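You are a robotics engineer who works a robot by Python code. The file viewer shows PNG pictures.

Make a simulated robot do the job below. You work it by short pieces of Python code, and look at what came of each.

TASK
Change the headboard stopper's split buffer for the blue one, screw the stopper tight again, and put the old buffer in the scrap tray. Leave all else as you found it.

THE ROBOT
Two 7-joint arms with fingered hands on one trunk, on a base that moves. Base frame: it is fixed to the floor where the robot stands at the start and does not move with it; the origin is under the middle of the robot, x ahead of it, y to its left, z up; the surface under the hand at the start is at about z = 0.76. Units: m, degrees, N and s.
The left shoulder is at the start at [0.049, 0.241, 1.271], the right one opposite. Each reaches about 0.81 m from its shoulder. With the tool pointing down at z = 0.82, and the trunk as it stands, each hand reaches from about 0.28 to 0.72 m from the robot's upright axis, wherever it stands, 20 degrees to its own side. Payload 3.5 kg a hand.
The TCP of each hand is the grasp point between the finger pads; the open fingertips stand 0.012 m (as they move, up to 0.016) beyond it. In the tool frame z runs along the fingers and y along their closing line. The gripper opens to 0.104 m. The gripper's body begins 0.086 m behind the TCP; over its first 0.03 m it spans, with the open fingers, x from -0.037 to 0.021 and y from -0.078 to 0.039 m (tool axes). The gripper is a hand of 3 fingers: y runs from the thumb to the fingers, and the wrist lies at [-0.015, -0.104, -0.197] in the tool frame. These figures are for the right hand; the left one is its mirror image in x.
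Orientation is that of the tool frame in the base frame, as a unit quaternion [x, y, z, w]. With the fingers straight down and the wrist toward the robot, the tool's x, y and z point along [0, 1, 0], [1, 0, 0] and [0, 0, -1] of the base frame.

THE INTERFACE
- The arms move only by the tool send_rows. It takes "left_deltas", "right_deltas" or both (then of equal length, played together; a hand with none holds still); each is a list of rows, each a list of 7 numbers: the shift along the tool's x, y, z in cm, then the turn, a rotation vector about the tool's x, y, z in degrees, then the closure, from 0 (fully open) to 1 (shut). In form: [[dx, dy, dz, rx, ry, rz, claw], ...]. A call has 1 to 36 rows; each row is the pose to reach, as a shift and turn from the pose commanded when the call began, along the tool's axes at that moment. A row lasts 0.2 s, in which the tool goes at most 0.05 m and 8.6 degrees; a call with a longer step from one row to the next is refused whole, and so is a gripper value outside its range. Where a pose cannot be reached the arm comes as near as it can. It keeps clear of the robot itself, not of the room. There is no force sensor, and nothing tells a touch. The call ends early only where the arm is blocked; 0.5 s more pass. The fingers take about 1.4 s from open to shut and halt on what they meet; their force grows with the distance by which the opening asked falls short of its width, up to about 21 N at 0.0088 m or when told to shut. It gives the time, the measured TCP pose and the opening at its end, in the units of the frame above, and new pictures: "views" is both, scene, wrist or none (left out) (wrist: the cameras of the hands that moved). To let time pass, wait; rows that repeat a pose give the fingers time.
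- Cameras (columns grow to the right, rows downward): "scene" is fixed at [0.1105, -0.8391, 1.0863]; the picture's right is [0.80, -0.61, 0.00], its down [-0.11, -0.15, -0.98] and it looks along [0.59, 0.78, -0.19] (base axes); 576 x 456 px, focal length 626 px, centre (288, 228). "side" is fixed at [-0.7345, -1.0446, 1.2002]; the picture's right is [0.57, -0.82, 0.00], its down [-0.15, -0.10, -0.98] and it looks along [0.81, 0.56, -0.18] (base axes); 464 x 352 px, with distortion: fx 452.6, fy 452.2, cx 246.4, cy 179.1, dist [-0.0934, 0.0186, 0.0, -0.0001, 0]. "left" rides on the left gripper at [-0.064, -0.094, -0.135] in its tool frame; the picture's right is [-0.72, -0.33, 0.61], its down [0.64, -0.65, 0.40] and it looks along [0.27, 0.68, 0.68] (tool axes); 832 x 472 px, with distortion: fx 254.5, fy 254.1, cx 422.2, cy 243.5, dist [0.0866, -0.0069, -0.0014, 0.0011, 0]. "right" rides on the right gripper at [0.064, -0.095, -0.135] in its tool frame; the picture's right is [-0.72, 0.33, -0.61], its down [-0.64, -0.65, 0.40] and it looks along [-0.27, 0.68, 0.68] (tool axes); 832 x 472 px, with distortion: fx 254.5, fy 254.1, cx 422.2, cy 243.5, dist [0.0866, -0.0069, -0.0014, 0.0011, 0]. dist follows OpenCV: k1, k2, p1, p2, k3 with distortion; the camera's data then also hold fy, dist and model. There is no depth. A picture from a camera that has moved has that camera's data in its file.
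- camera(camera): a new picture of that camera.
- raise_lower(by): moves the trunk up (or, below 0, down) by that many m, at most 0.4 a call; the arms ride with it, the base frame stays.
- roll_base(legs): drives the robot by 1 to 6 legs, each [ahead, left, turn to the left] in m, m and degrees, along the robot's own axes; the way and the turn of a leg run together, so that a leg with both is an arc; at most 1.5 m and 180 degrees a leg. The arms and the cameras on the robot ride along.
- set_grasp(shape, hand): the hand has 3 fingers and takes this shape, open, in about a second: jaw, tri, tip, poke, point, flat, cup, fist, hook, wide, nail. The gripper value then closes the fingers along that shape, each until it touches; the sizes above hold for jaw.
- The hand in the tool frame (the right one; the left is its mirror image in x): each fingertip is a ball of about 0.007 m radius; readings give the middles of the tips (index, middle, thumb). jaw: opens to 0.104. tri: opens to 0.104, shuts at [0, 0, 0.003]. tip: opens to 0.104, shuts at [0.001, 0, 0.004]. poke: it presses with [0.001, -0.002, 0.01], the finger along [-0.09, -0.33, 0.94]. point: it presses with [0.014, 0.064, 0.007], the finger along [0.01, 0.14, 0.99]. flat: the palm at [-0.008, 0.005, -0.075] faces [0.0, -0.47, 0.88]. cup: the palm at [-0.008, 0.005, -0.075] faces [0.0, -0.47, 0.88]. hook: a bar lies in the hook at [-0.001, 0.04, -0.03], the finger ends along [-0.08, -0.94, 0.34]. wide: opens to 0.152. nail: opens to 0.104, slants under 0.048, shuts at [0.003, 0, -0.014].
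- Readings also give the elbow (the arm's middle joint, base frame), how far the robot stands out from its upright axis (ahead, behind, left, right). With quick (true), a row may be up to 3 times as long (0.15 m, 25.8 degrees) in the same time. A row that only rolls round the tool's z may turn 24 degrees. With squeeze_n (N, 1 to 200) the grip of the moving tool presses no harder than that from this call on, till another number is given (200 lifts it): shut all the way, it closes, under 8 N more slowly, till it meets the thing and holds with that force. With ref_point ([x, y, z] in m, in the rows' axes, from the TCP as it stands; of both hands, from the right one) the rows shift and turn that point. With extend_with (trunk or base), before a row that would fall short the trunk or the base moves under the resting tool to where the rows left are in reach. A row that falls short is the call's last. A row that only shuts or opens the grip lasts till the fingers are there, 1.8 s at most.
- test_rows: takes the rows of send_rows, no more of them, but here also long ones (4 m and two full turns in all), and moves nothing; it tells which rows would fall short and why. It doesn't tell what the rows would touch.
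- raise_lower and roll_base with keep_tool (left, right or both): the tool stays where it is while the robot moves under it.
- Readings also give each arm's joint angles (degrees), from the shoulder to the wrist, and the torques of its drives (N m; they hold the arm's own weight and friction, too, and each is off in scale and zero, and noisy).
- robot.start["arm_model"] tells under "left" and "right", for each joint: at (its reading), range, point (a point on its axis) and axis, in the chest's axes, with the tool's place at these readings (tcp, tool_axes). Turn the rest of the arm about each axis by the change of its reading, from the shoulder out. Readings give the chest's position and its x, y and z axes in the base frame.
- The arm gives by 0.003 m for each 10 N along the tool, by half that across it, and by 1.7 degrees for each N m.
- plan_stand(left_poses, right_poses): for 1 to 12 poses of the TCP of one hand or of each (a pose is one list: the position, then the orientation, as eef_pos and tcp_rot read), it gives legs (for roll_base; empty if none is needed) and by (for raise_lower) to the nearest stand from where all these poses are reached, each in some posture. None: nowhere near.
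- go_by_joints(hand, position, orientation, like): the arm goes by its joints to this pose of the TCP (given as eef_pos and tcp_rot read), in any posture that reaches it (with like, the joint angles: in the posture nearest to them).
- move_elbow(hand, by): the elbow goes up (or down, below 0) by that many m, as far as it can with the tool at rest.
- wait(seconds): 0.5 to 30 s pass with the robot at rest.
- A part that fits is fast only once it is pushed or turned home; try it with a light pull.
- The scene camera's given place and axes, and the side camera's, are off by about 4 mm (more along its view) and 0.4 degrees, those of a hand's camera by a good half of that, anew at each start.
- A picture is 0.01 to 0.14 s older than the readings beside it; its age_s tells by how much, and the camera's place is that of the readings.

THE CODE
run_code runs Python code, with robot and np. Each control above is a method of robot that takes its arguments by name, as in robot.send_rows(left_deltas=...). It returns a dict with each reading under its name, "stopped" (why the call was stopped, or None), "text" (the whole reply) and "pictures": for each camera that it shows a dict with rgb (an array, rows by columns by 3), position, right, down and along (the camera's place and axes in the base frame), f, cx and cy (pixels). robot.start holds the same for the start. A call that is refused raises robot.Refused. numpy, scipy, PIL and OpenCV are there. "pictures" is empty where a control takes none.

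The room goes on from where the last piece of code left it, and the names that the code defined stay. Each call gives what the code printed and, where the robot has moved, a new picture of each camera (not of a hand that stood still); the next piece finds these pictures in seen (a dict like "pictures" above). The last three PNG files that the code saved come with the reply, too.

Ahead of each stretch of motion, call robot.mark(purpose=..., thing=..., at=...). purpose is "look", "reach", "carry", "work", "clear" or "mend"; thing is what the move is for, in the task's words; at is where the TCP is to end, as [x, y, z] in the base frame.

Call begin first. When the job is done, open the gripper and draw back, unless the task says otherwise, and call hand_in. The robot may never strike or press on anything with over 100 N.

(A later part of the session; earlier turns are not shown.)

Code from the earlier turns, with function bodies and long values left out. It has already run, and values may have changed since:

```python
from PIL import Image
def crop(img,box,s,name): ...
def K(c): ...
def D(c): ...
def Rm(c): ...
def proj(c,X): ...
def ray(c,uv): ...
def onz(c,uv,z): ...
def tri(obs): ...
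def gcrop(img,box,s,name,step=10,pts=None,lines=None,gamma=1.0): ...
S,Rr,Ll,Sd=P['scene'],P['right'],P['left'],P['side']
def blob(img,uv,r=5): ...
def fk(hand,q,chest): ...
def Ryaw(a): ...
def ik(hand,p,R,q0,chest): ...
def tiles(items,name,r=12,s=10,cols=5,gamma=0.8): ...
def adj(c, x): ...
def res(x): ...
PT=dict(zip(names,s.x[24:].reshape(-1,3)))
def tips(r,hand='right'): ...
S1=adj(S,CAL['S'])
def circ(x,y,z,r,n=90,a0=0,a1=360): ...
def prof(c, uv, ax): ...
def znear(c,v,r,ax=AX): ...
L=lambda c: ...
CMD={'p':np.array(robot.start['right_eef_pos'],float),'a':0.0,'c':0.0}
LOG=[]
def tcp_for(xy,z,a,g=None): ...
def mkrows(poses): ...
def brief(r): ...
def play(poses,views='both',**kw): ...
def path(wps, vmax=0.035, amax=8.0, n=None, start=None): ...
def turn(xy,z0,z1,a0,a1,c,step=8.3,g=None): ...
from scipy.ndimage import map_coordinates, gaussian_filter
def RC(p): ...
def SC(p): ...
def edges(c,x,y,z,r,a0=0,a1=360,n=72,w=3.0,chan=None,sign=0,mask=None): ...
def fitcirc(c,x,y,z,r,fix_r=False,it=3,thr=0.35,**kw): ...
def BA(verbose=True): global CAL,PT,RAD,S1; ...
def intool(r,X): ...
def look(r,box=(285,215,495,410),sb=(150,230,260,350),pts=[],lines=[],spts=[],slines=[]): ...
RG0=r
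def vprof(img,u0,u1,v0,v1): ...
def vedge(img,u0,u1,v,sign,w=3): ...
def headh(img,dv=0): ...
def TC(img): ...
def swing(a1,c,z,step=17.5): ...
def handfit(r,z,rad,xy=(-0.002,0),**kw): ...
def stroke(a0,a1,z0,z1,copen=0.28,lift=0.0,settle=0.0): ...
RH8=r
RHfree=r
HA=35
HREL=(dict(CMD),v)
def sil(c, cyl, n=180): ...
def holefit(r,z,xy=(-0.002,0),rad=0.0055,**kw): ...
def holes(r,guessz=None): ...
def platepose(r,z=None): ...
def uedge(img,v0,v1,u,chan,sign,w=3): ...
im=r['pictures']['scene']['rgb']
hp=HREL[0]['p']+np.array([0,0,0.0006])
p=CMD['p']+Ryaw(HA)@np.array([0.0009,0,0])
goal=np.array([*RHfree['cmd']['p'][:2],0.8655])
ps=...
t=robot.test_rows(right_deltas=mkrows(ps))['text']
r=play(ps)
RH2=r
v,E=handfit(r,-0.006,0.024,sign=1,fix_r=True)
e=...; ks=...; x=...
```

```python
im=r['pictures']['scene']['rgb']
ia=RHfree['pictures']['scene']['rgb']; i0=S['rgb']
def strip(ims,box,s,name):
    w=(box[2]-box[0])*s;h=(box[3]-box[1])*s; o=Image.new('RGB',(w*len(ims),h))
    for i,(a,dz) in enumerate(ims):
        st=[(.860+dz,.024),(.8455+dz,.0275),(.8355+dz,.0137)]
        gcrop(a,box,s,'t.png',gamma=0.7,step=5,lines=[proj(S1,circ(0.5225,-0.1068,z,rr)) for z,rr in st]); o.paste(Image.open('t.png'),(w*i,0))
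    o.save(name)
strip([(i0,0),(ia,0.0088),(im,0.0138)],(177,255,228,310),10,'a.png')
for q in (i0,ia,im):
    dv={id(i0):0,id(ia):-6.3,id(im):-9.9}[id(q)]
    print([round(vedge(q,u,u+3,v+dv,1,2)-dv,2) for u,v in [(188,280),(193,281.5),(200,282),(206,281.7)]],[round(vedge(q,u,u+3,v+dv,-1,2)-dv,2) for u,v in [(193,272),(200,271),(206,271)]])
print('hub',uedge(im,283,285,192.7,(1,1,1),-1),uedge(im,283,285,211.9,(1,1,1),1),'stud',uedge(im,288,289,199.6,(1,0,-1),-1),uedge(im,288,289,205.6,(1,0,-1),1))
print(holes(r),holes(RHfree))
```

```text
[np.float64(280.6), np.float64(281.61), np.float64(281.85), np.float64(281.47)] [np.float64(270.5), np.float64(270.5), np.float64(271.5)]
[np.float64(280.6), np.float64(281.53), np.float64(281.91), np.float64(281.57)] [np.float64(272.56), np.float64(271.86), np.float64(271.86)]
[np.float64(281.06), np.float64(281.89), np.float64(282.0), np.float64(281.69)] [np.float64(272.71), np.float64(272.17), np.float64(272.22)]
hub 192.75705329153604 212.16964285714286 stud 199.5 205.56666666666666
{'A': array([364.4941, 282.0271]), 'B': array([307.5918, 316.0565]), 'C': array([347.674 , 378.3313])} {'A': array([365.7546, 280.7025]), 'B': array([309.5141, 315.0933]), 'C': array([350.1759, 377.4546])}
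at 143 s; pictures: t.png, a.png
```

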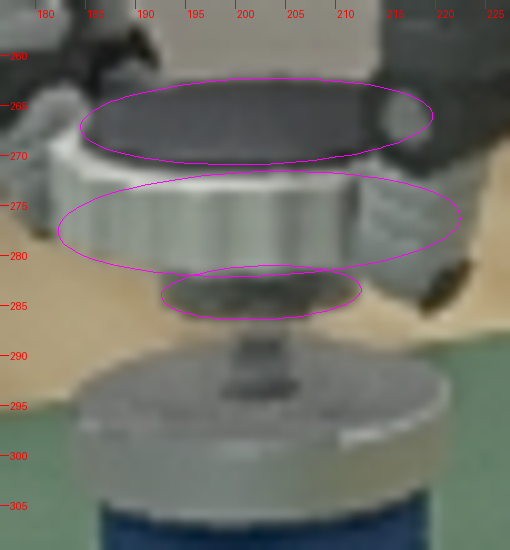

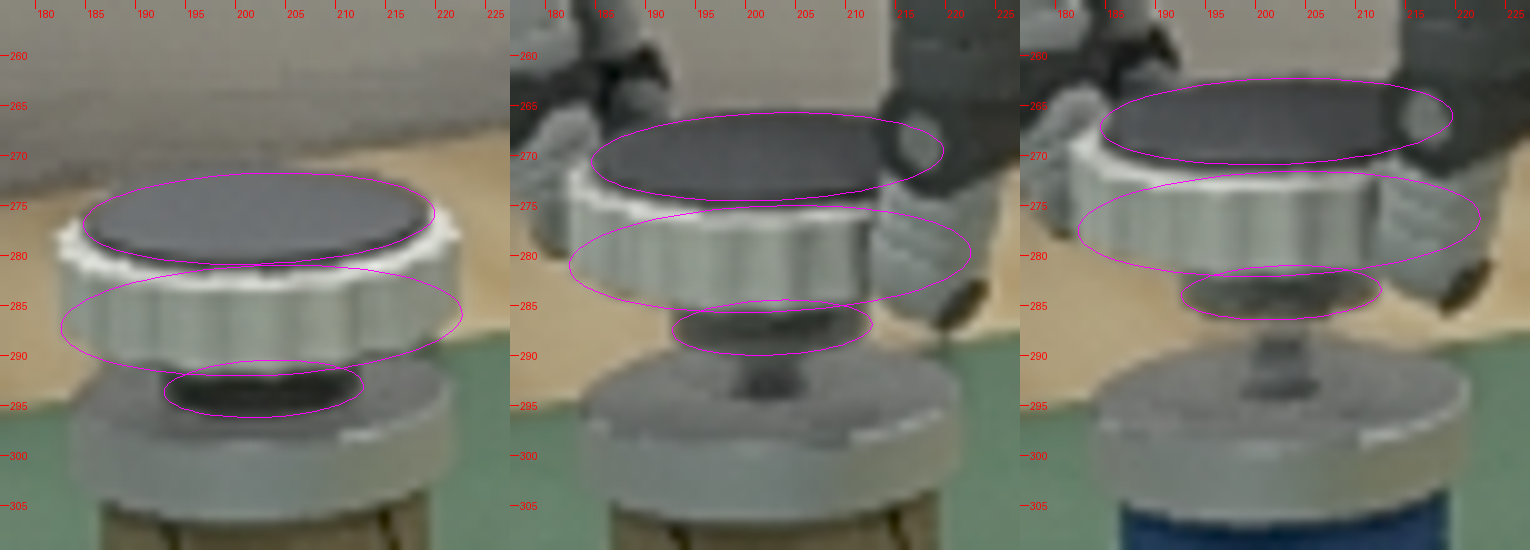

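```python
def holes(r,guessz=None):
    c=TC(r['pictures']['right']['rgb']); out={}
    g0=c['rgb'].astype(float).mean(2); g=gaussian_filter(g0,1.2); dog=gaussian_filter(g0,1.8)-gaussian_filter(g0,3.0)
    for k in 'ABCD':
        X=intool(r,PT[k]+[0,-0.001,0]); uv=proj(c,X)[0]; u,v=int(round(uv[0])),int(round(uv[1]))
        w=dog[v-5:v+6,u-5:u+6]; j,i=np.unravel_index(np.argmin(w),w.shape); u,v=u-5+i,v-5+j
        ring=np.array([g[v+int(round(5.5*np.sin(t))),u+int(round(5.5*np.cos(t)))] for t in np.linspace(0,6.28,12)])
        if np.percentile(ring,20)>1.6*g[v,u] and np.percentile(ring,20)>60:
            pk=lambda a,b,c_:0.5*(a-c_)/(a-2*b+c_)
            out[k]=np.array([u+pk(dog[v,u-1],dog[v,u],dog[v,u+1]),v+pk(dog[v-1,u],dog[v,u],dog[v+1,u])])
    return out
def headrise(q,dv): 
    h=headh(q['pictures']['scene']['rgb'],dv); return ((281.95-h[0])+(291.88-h[1]))/2*1.39e-3
def headerr(q,rise):
    x,ks,e=platepose(q); c=TC(q['pictures']['right']['rgb']); z=x[2]-0.0828-rise
    v,E,e2=fitcirc(c,-0.003,0,z,0.0243,sign=1,fix_r=True)
    print('plate',(x[:3]*1000).round(2),ks,round(e,2),'head',(v[:2]*1000).round(2),'z',round(z*1000,1),'diff',((v[:2]-x[:2])*1000).round(2)); return v[:2]-x[:2]
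headerr(RG0,0);d1=headerr(LOG[3],0.0007);d2=headerr(RH8,0.0057);headerr(RHfree,0.0088);d3=headerr(RH2,0.0138)
err=d3-(d1+d2)/2; sh=-Ryaw(105)@np.array([*err,0]); print(err,sh)
```

```text
plate [-2.13 -0.3  78.62] ['A', 'D'] 0.0 head [-3.03  0.16] z -4.2 diff [-0.9   0.46]
plate [-2.15 -0.84 79.51] ['A', 'B', 'C'] 0.2 head [-3.28  0.02] z -4.0 diff [-1.13  0.85]
plate [-2.96 -1.73 84.5 ] ['A', 'B', 'C'] 0.19 head [-4.27 -1.52] z -4.0 diff [-1.31  0.21]
plate [-2.65 -0.43 87.22] ['A', 'B', 'C'] 0.1 head [-3.48 -0.71] z -4.4 diff [-0.83 -0.28]
plate [-2.31 -1.   90.08] ['A', 'B', 'C'] 0.09 head [-3.43 -0.35] z -6.5 diff [-1.11  0.64]
[0.0001 0.0001] [ 0.0001 -0.0001  0.    ]
at 143 s; pictures: none, as the robot has not moved
```

```python
p=CMD['p'].copy()
r=play([(np.array([p[0],p[1],z]),105,1.0) for z in (0.863,0.8605,0.8583,0.8566)]); RH3=r
rise=headrise(r,-4.3); print('rise',rise,headh(r['pictures']['scene']['rgb'],-4.3)); headerr(r,rise)
look(r)
```

```text
t=144.3 stopped=None pos=[0.5206, -0.1072, 0.858] err_mm=[-0.5  0.1  1.4] yaw=105.0 roterr=[-0.03  0.23 -0.18] w=0.0442
  tips [[0.0063, 0.0292, 0.0042], [-0.011, 0.03, 0.0043], [-0.0001, -0.0334, 0.003]] q [66.4, 16.7, -75.0, 44.2, 105.1, -71.0, -89.5] tau [10.88, 0.53, 3.04, 3.04, 0.47, 0.24, -0.06] chest [0.0278, -0.0003, 1.2729]
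rise 0.00583104999999999 [277.7  287.74 290.52 306.79 345.35]
plate [-2.69 -1.02 82.23] ['A', 'B', 'C'] 0.11 head [-3.27 -0.68] z -6.4 diff [-0.57  0.35]
at 144 s; pictures: scene, right, side, a.png, b.png
```

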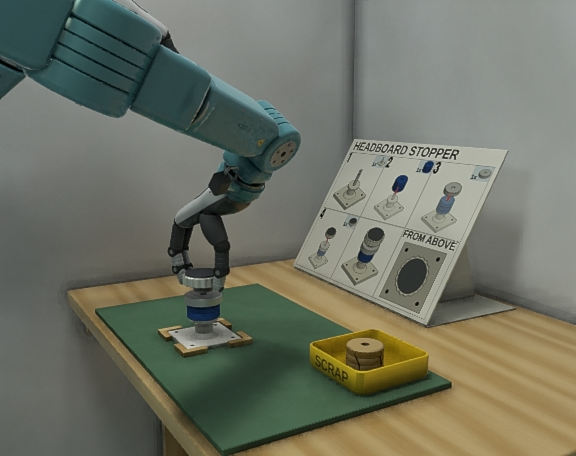

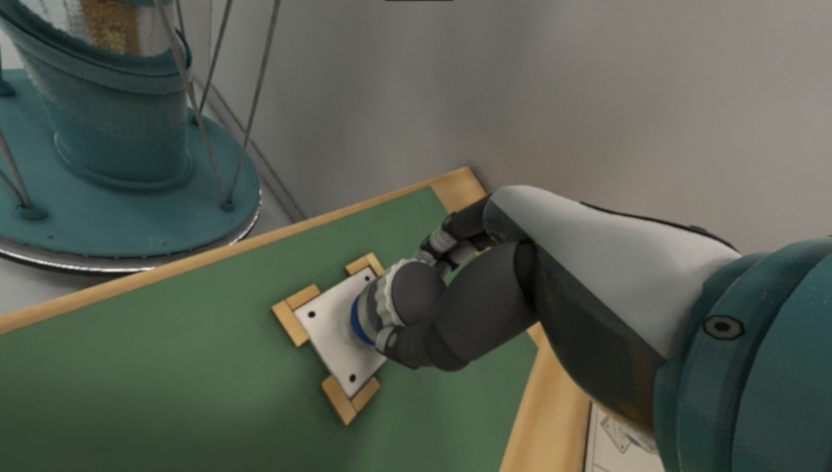

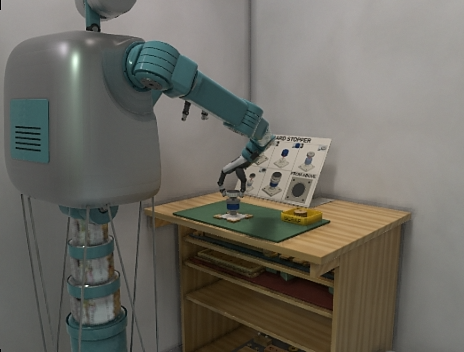

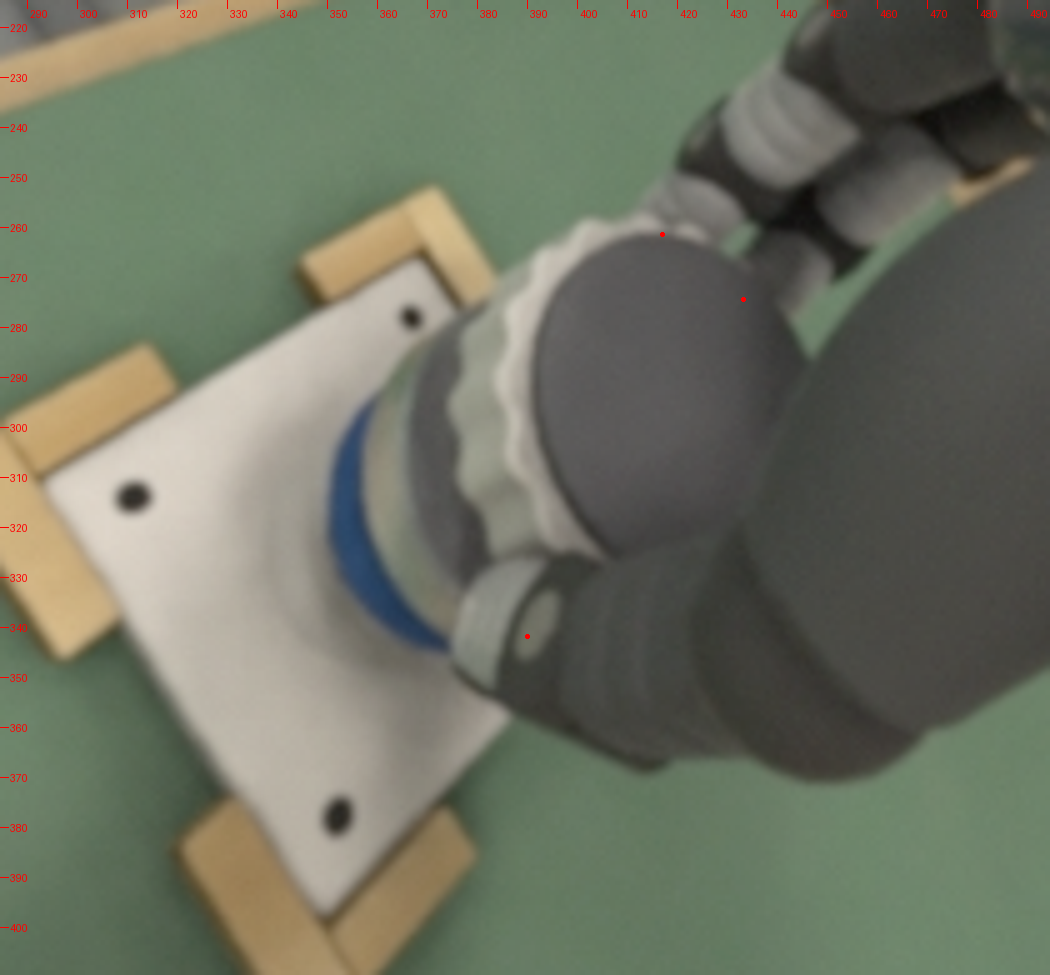

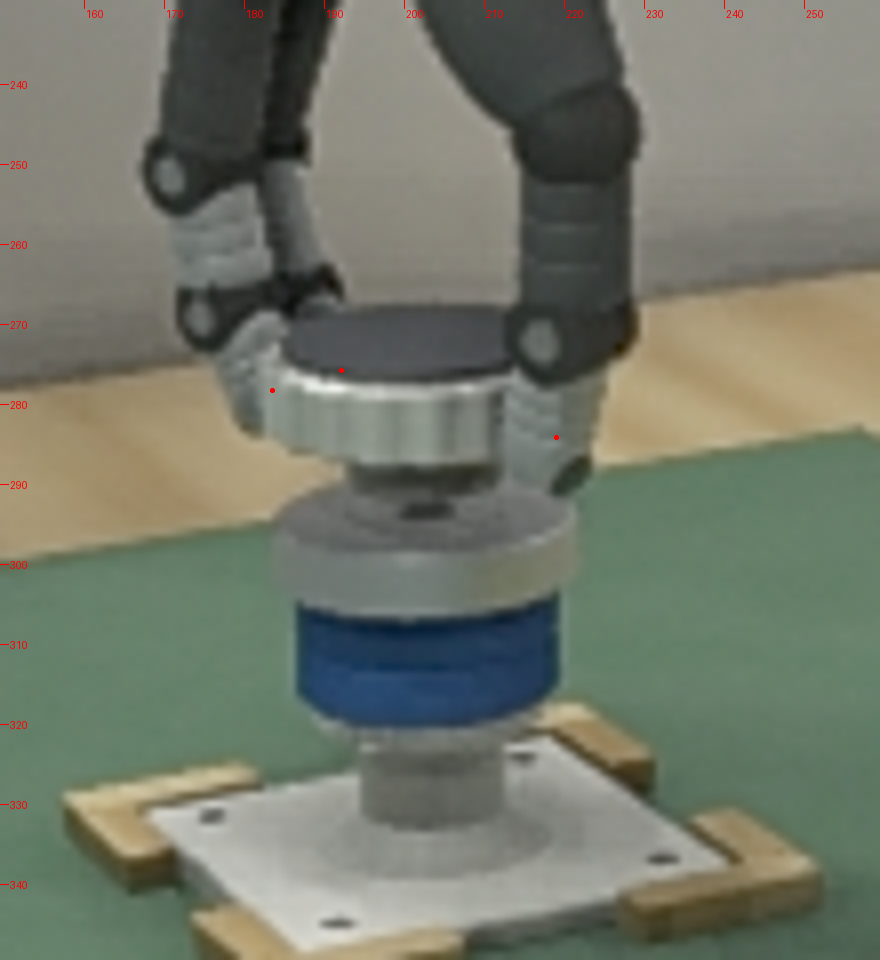

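```python
AX=np.array([0.5230,-0.1068])
robot.mark(purpose='work',thing="stopper's head",at=[float(x) for x in tcp_for(AX,0.8545,-65)])
t=turn(AX,0.8566,0.8559,105,-65,1.0)
tr=robot.test_rows(right_deltas=mkrows(t))['text']; assert 'every row' in tr,tr
r=play(t); RS=[r]
print('rise',headrise(r,-3.7),headh(r['pictures']['scene']['rgb'],-3.7))
look(r)
```

```text
t=148.9 stopped=None pos=[0.5247, -0.1075, 0.8573] err_mm=[-0.1 -1.5  1.4] yaw=-65.0 roterr=[-0.06 -0.25 -0.18] w=0.0443
  tips [[0.0063, 0.0292, 0.0042], [-0.011, 0.03, 0.0043], [0.0002, -0.032, 0.0025]] q [51.9, 2.0, -62.8, 64.5, 7.7, -105.5, 112.5] tau [9.35, -2.04, 2.55, 4.11, 0.12, -0.24, -0.04] chest [0.0288, -0.0009, 1.2731]
rise 0.005288950000000009 [278.26 287.96 294.5  306.75 345.2 ]
at 149 s; pictures: scene, right, side, a.png, b.png
```

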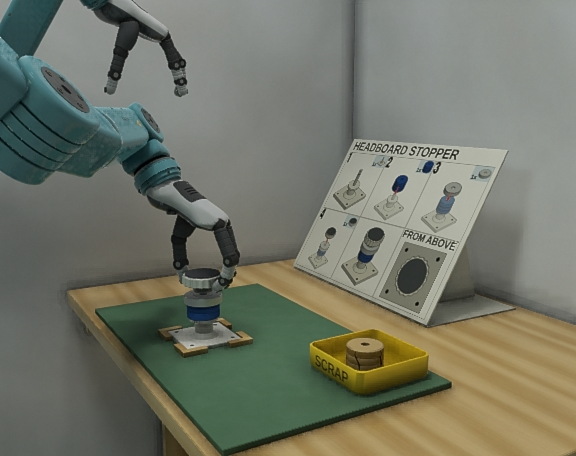

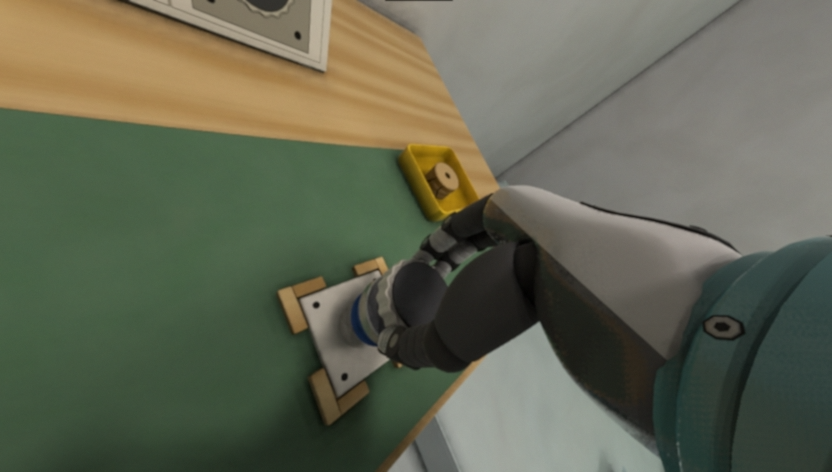

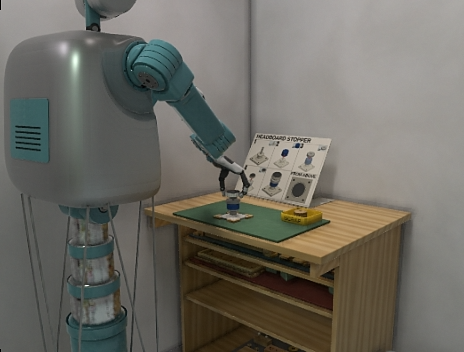

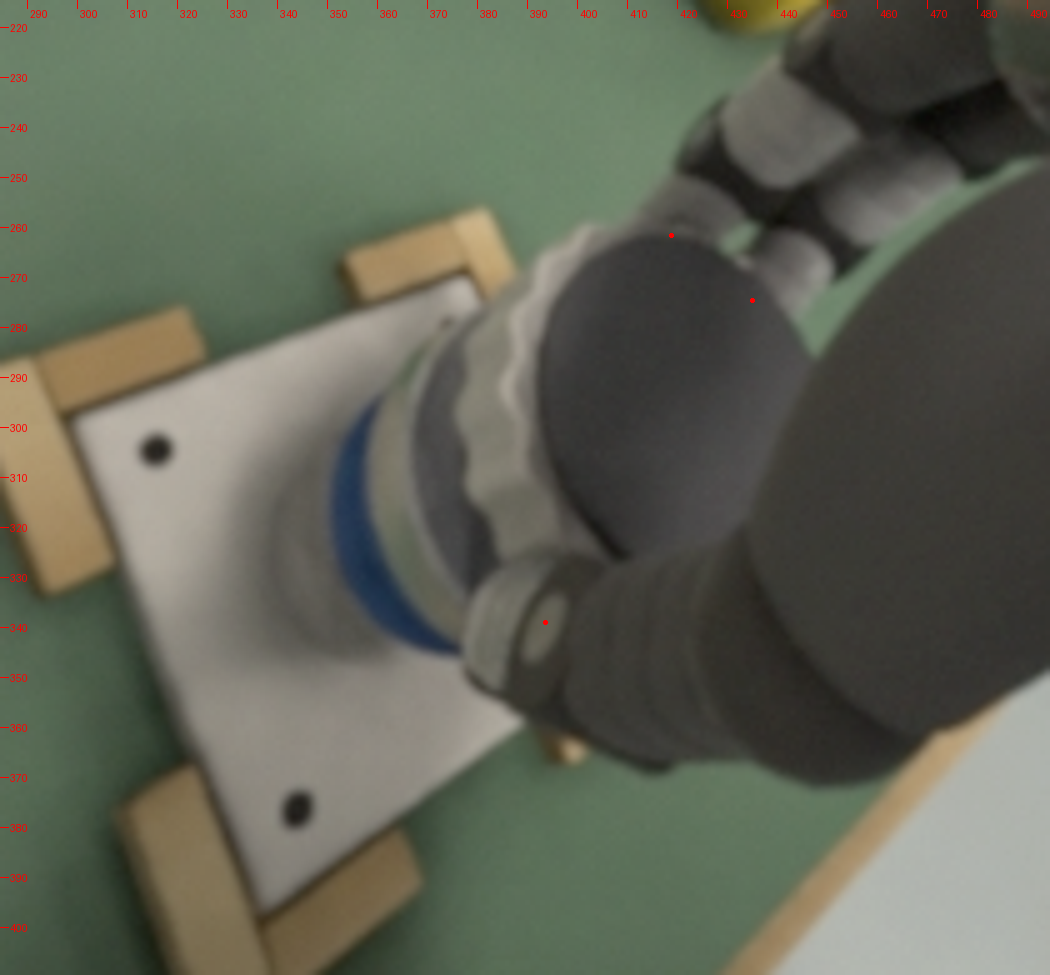

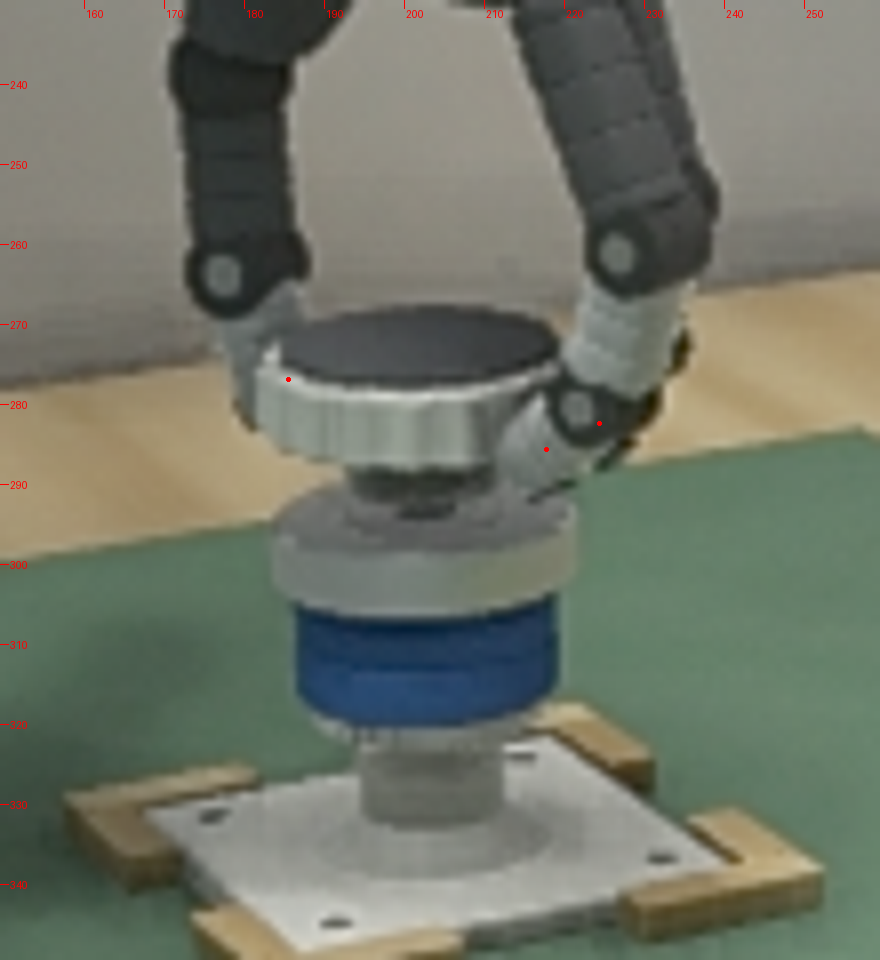

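```python
p=CMD['p'].copy()
r=play([(p+[0,0,0.002],-65,1.0),(p+[0,0,0.0042],-65,1.0)])
print('rise',headrise(r,-5),headh(r['pictures']['scene']['rgb'],-5))
look(r)
```

```text
t=149.5 stopped=None pos=[0.5239, -0.1077, 0.8576] err_mm=[-0.9 -1.7 -2.5] yaw=-65.0 roterr=[-0.11 -0.02 -0.04] w=0.0438
  tips [[0.0063, 0.0292, 0.0042], [-0.0117, 0.0302, 0.004], [0.0002, -0.032, 0.0025]] q [52.0, 2.1, -62.7, 64.8, 7.8, -105.8, 112.4] tau [11.53, -1.5, 3.14, 5.29, -0.55, -0.21, 0.02] chest [0.0291, -0.0011, 1.273]
rise 0.005490499999999984 [278.06 287.87 290.81 306.7  345.03]
at 150 s; pictures: scene, side, a.png, b.png
```

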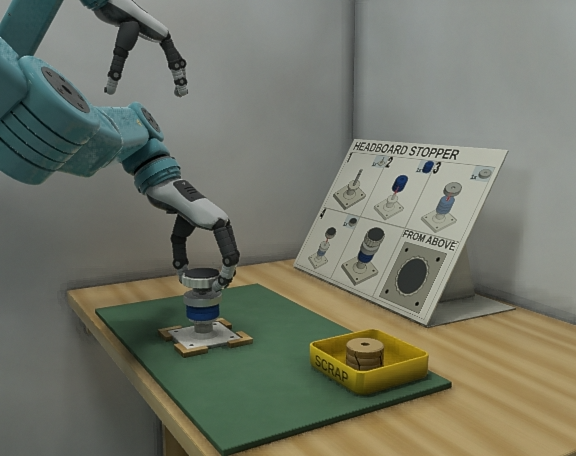

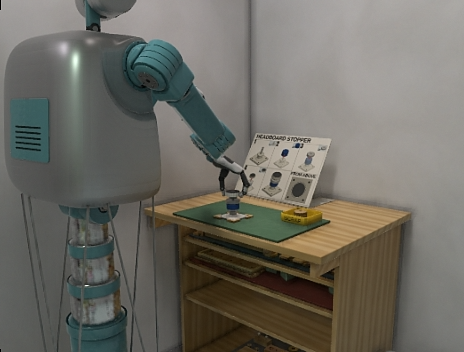

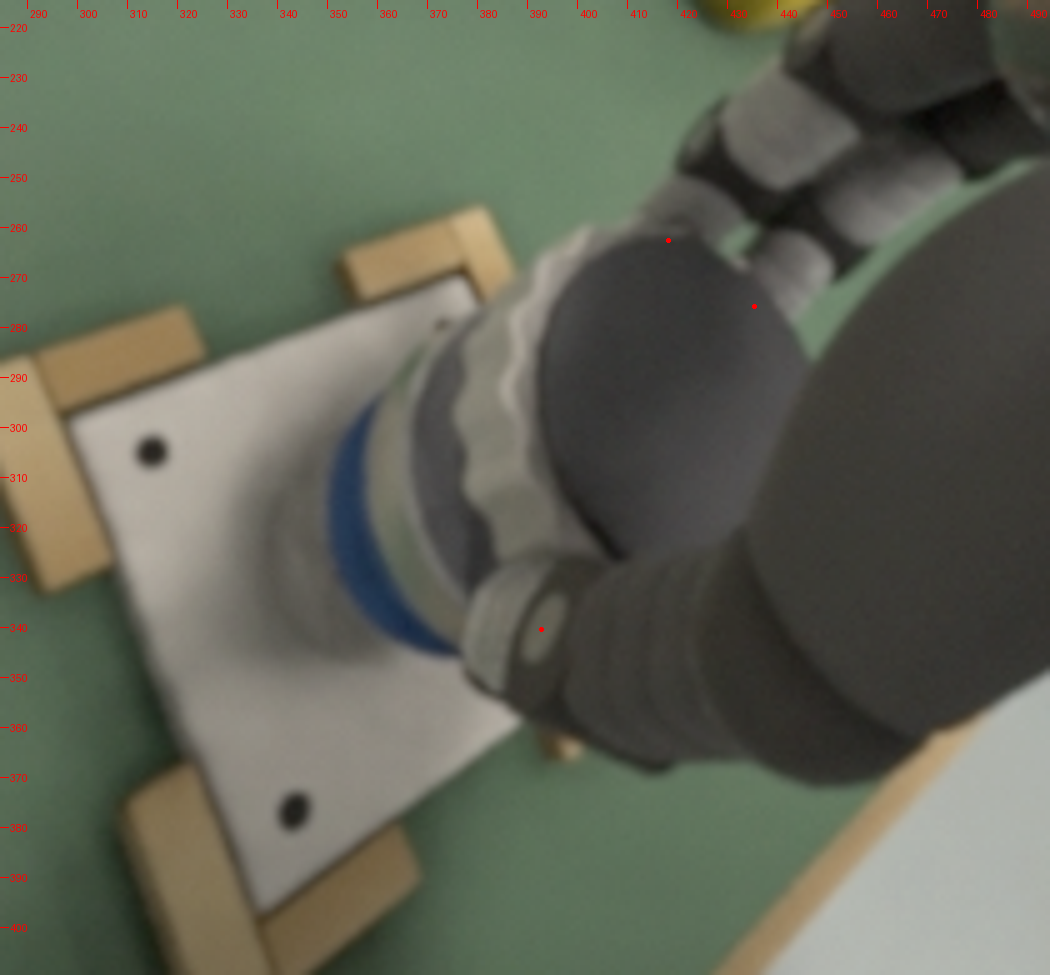

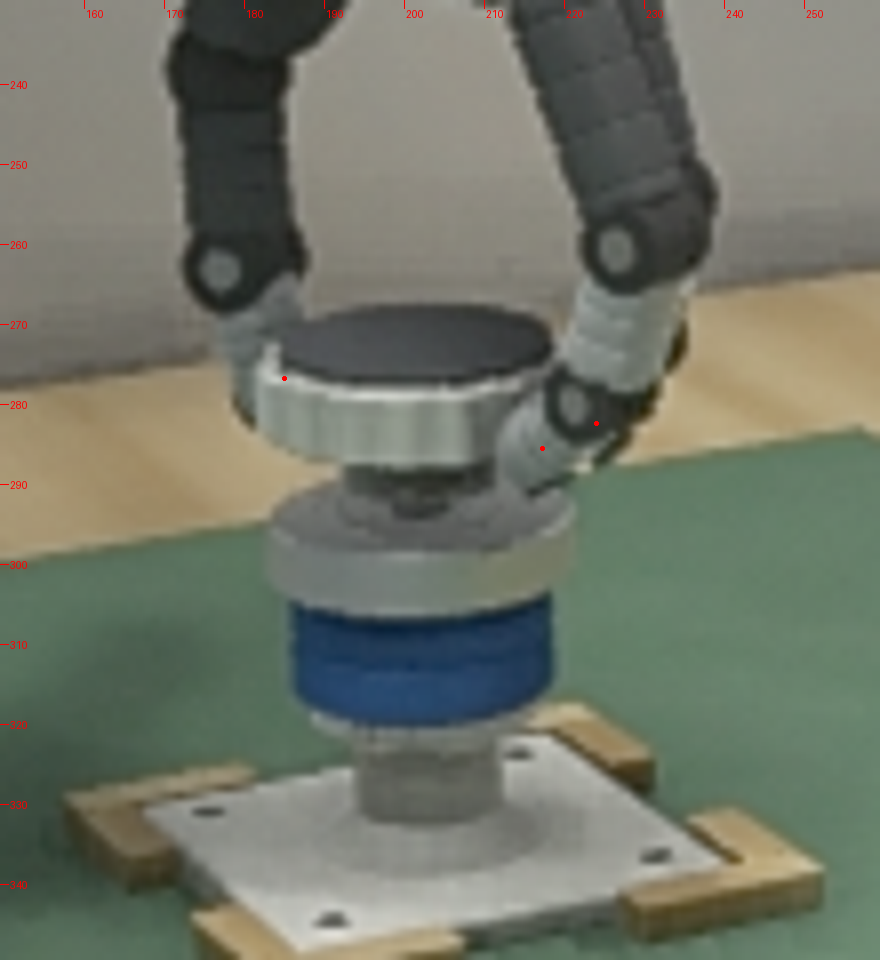

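```python
rise=0.0052
for k in range(3):
    z0=0.8548+rise
    r=play(stroke(105,-65,z0,z0-0.0012,settle=0.0)); RS.append(r)
    exp=rise-0.00071; m=headrise(r,-exp/1.39e-3); h=headh(r['pictures']['scene']['rgb'],-exp/1.39e-3)
    print('expected',round(exp*1000,2),'measured',round(m*1000,2),h); handfit(r,-0.006,0.024,sign=1,fix_r=True)
    rise=exp
    if abs(m-exp)>0.0006 or abs(h[4]-345.15)>0.6: break
look(r)
```

```text
t=159.0 stopped=None pos=[0.5231, -0.1055, 0.8602] err_mm=[-1.7  0.5  1.4] yaw=-65.0 roterr=[-0.11 -0.02  0.07] w=0.0441
  tips [[0.0067, 0.0306, 0.0044], [-0.0117, 0.0302, 0.004], [0.0002, -0.032, 0.0025]] q [53.6, 2.8, -65.5, 65.0, 11.0, -105.7, 114.0] tau [10.0, -1.9, 2.57, 3.53, -0.2, -0.21, 0.03] chest [0.0297, 0.0003, 1.2727]
expected 4.49 measured 4.77 [278.5  288.47 294.5  306.72 345.02]
in tool [-2.17 -1.48 24.  ] n 41 e 0.2
t=168.4 stopped=None pos=[0.5244, -0.1054, 0.858] err_mm=[-0.4  0.6 -0.1] yaw=-65.0 roterr=[-0.07  0.34 -0.18] w=0.0441
  tips [[0.0065, 0.0298, 0.004], [-0.0117, 0.0306, 0.0034], [0.0002, -0.032, 0.0025]] q [55.8, 3.5, -69.3, 64.6, 15.6, -105.1, 116.4] tau [11.33, -1.67, 3.02, 3.99, -0.21, -0.34, 0.12] chest [0.03, 0.0002, 1.2726]
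expected 3.78 measured 4.07 [279.06 288.92 294.5  306.72 345.02]
in tool [-2.26 -1.54 24.  ] n 38 e 0.21
t=178.2 stopped=None pos=[0.5245, -0.1062, 0.8577] err_mm=[-0.3 -0.2  0.3] yaw=-65.0 roterr=[ 0.02 -0.11 -0.04] w=0.0441
  tips [[0.0068, 0.0291, 0.0038], [-0.0117, 0.0306, 0.0034], [0.0002, -0.032, 0.0025]] q [57.6, 4.2, -73.0, 64.6, 19.1, -104.2, 118.8] tau [10.24, -2.42, 3.15, 3.81, 0.07, -0.31, 0.03] chest [0.03, -0.0001, 1.2727]
expected 3.07 measured 3.02 [279.87 289.61 292.28 306.72 345.07]
in tool [-3.35 -1.59 24.  ] n 39 e 0.24
at 178 s; pictures: scene, side, a.png, b.png
```

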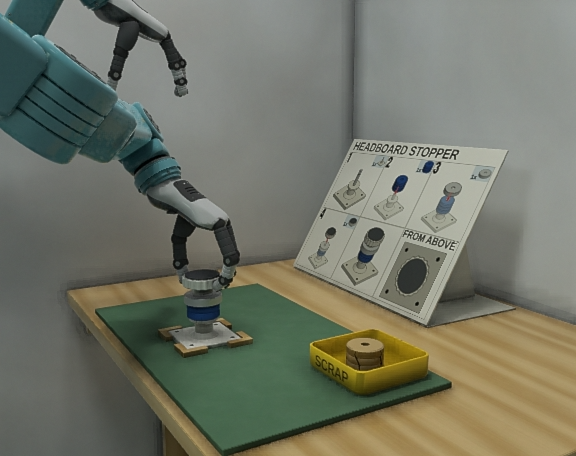

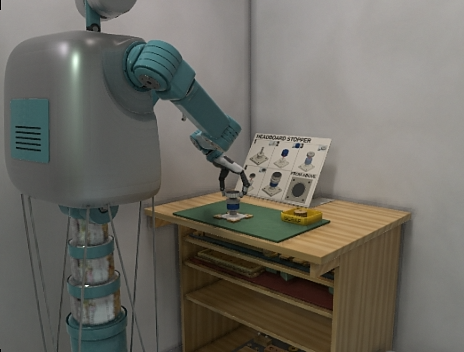

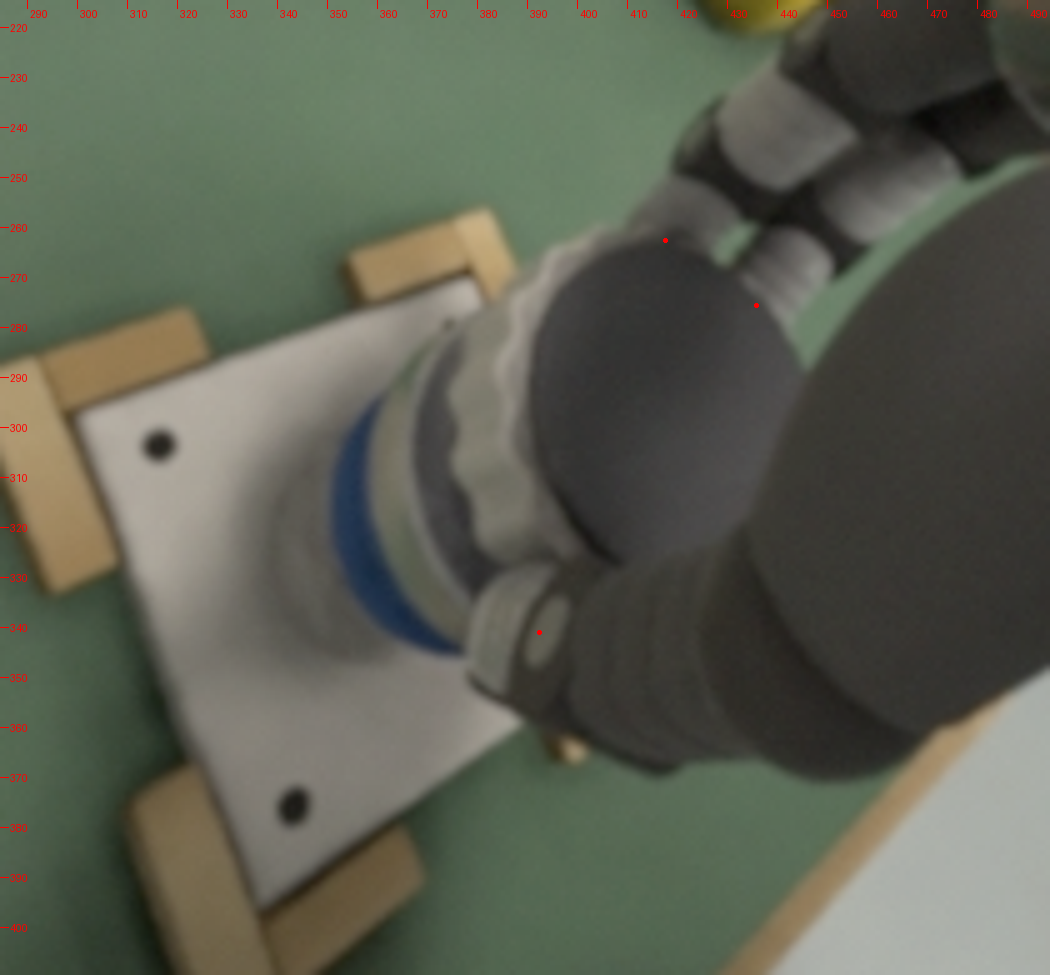

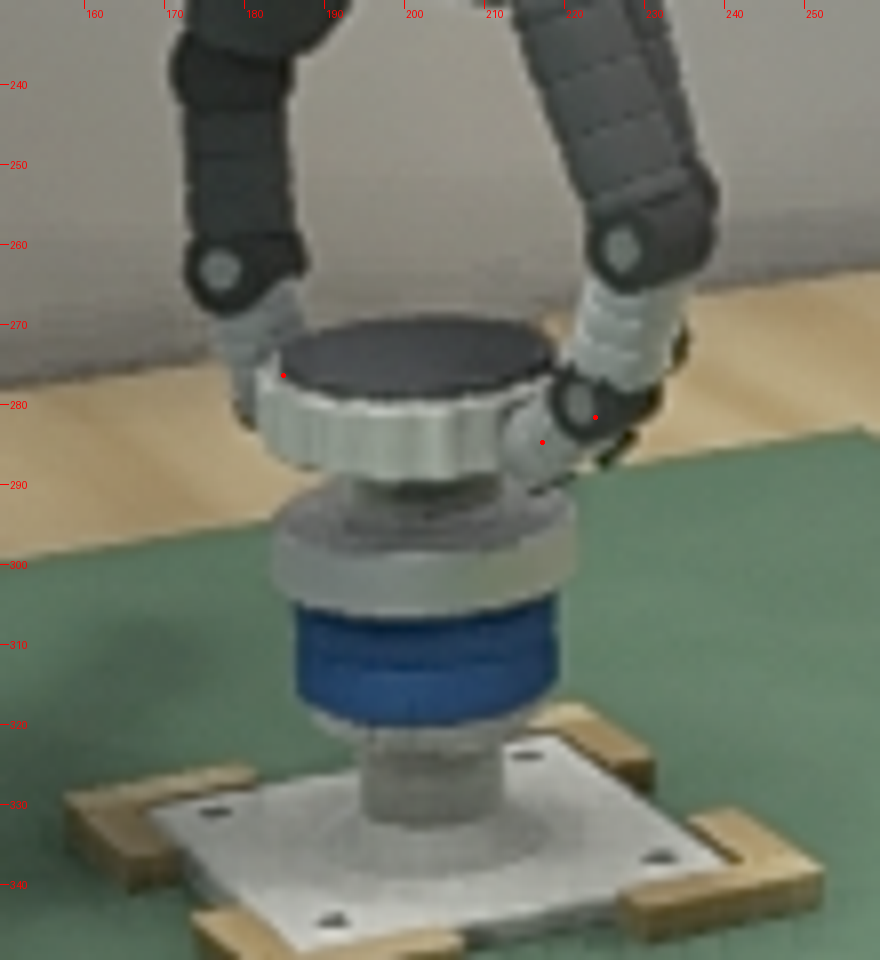

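```python
for k in range(3):
    z0=0.8546+rise
    r=play(stroke(105,-65,z0,z0-0.0012,settle=0.0)); RS.append(r)
    exp=rise-0.00071; m=headrise(r,-exp/1.39e-3); h=headh(r['pictures']['scene']['rgb'],-exp/1.39e-3)
    print('expected',round(exp*1000,2),'measured',round(m*1000,2),h); handfit(r,-0.006,0.024,sign=1,fix_r=True)
    rise=exp
    if abs(m-exp)>0.0006 or abs(h[4]-345.15)>0.6: break
look(r)
```

```text
t=187.9 stopped=None pos=[0.5252, -0.1065, 0.855] err_mm=[ 0.4 -0.5 -1.5] yaw=-65.0 roterr=[ 0.11  0.02 -0.04] w=0.0435
  tips [[0.0068, 0.0291, 0.0038], [-0.0102, 0.0305, 0.0045], [-0.0008, -0.0323, 0.0031]] q [58.8, 4.4, -75.4, 64.1, 21.6, -103.4, 120.0] tau [11.3, -1.45, 3.23, 3.3, -0.04, -0.22, -0.02] chest [0.0292, -0.0002, 1.2751]
expected 2.36 measured 2.67 [280.06 289.93 294.48 306.73 345.05]
in tool [-2.68 -1.49 24.  ] n 38 e 0.22
t=197.2 stopped=None pos=[0.5247, -0.1059, 0.8541] err_mm=[-0.1  0.1 -1.7] yaw=-65.0 roterr=[ 0.25 -0.06 -0.04] w=0.0441
  tips [[0.0073, 0.0305, 0.004], [-0.0116, 0.0299, 0.0031], [-0.0001, -0.0331, 0.0031]] q [59.3, 4.9, -76.3, 64.8, 22.8, -103.4, 120.9] tau [10.68, -1.1, 3.36, 3.47, -0.26, -0.48, 0.03] chest [0.0288, 0.0002, 1.2719]
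expected 1.65 measured 1.97 [280.63 290.37 294.91 306.72 345.03]
in tool [-2.48 -0.82 24.  ] n 39 e 0.2
t=207.2 stopped=None pos=[0.5249, -0.1062, 0.8541] err_mm=[ 0.1 -0.2 -1. ] yaw=-65.0 roterr=[ 0.09  0.14 -0.29] w=0.0442
  tips [[0.0058, 0.0296, 0.0036], [-0.0114, 0.0289, 0.0032], [-0.0003, -0.0319, 0.0034]] q [59.2, 4.5, -76.2, 63.9, 22.6, -103.2, 120.8] tau [10.49, -3.01, 3.5, 4.25, 0.04, 0.0, 0.03] chest [0.0284, -0.0006, 1.2731]
expected 0.94 measured 1.51 [280.79 290.87 295.29 306.48 344.98]
in tool [-2.07 -2.27 24.  ] n 40 e 0.26
at 207 s; pictures: scene, side, a.png, b.png
```

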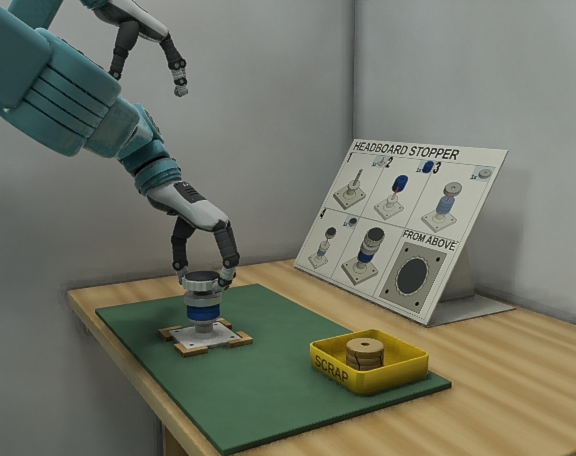

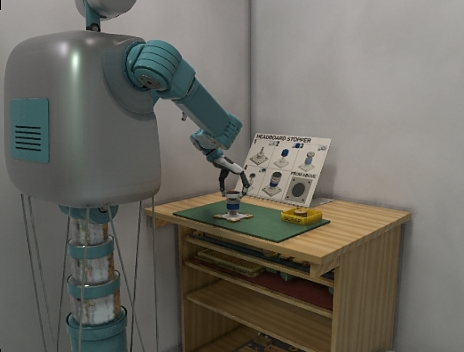

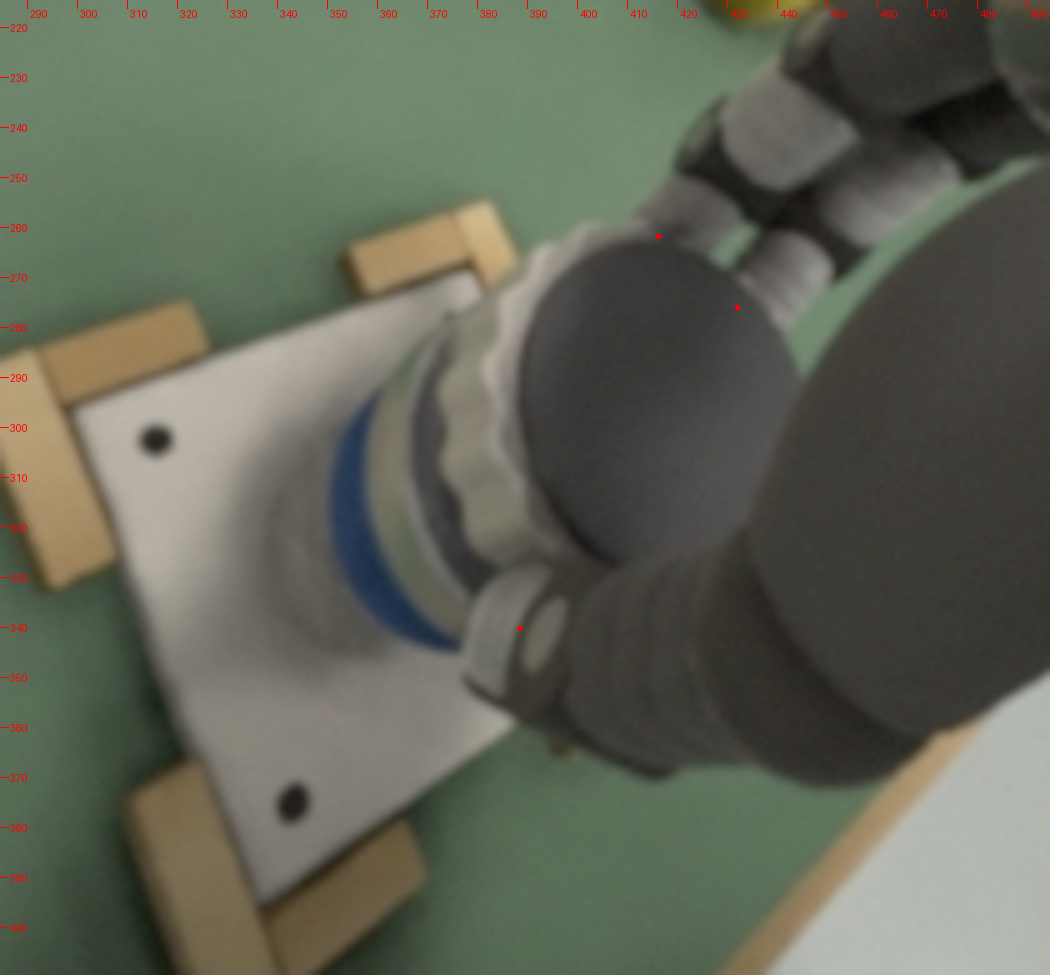

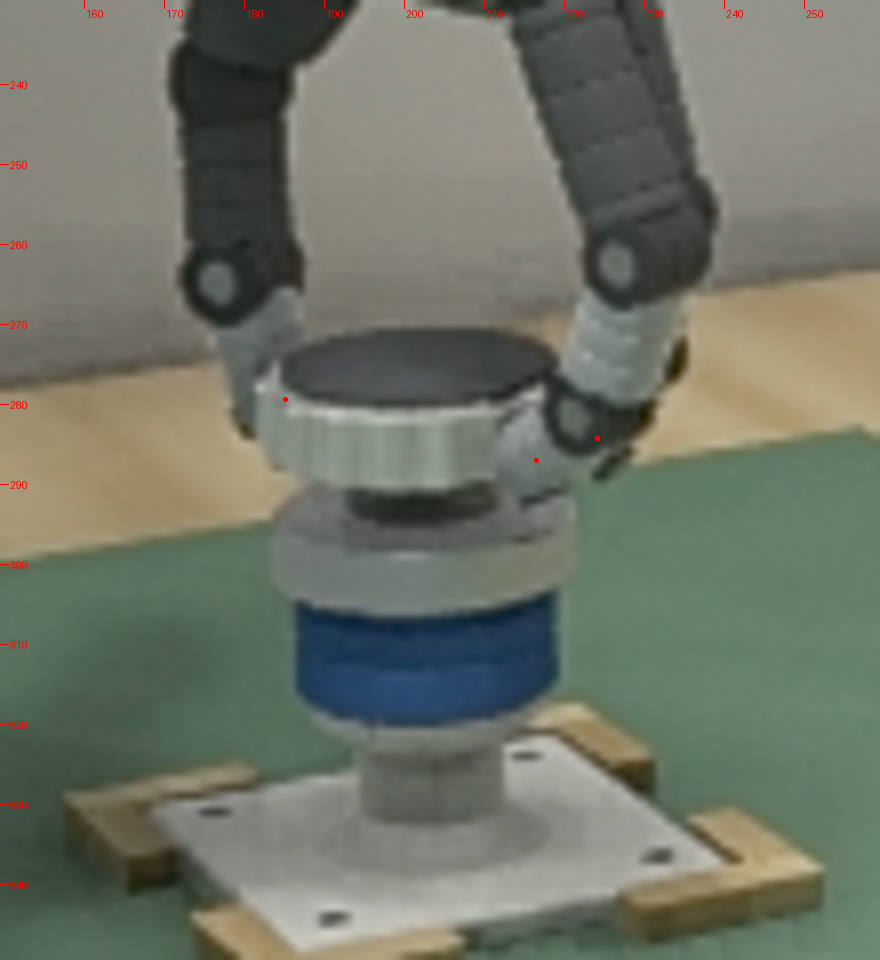

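```python
def knurl(r,N=18):
    c=TC(r['pictures']['right']['rgb']); v,E,e=fitcirc(c,-0.002,-0.001,-0.006,0.024,sign=1,fix_r=True)
    g=c['rgb'].astype(float).mean(2); t=np.linspace(-65,35,201); tot=0
    for z,rr in ((-0.0045,0.0268),(0.0082,0.0272)):
        U=proj(c,circ(v[0],v[1],z,rr,201,-65,35)); s=map_coordinates(g,[U[:,1],U[:,0]],order=1)
        s=(s-gaussian_filter(s,25,mode='nearest'))*np.hanning(201); tot=tot+(s*np.exp(-1j*N*np.radians(t))).sum()
    return round(-np.degrees(np.angle(tot))/N,1),round(abs(tot))
for N in (16,18,20,22): print(N,knurl(RG0,N),knurl(LOG[3],N),knurl(RH3,N),knurl(RS[0],N))
def yawtorque(r):
    # torque about the vertical that best explains the three wrist drives, after taking out nothing; for comparison only
    return r['right_joint torques'][4:]
z0=0.8546+0.0009
ps=stroke(105,-65,z0,z0-0.0011,settle=0.0)
r=play(ps[:-21]); print('knurl',knurl(r)); K0=r
r=play(ps[-21:-10]); print('knurl',knurl(r),headh(r['pictures']['scene']['rgb'],-0.5))
look(r)
```

```text
16 (np.float64(5.5), 878) (np.float64(6.5), 1520) (np.float64(-7.8), 1266) (np.float64(-9.7), 826)
18 (np.float64(2.8), 1145) (np.float64(3.8), 1626) (np.float64(-8.7), 1653) (np.float64(9.5), 967)
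20 (np.float64(0.9), 1046) (np.float64(1.6), 1344) (np.float64(8.8), 1457) (np.float64(6.7), 812)
22 (np.float64(-0.6), 609) (np.float64(-0.2), 832) (np.float64(6.9), 853) (np.float64(4.5), 498)
t=212.7 stopped=None pos=[0.5218, -0.1077, 0.8549] err_mm=[ 0.7 -0.4 -0.6] yaw=105.0 roterr=[ 0.21  0.14 -0.18] w=0.0449
  tips [[0.0059, 0.03, 0.0039], [-0.0109, 0.0308, 0.0038], [-0.0003, -0.0324, 0.0028]] q [70.4, 17.1, -86.5, 43.4, 116.1, -67.1, -91.8] tau [12.87, 0.63, 3.4, 1.98, 0.41, -0.06, 0.06] chest [0.0287, 0.0001, 1.2721]
knurl (np.float64(7.1), 1789)
t=215.3 stopped=None pos=[0.5225, -0.105, 0.8538] err_mm=[ 0.  -0.1 -1.1] yaw=16.0 roterr=[-0.02  0.16  0.06] w=0.0443
  tips [[0.0059, 0.03, 0.0039], [-0.0104, 0.0302, 0.0047], [-0.0003, -0.0324, 0.0028]] q [67.3, 31.6, -94.0, 91.4, 30.7, -52.0, 65.1] tau [11.08, 1.6, 4.98, 1.99, -0.1, 0.12, 0.09] chest [0.0286, -0.0002, 1.2726]
knurl (np.float64(4.8), 1101) [281.57 291.31 295.69 306.71 344.93]
at 215 s; pictures: scene, right, side, a.png, b.png
```

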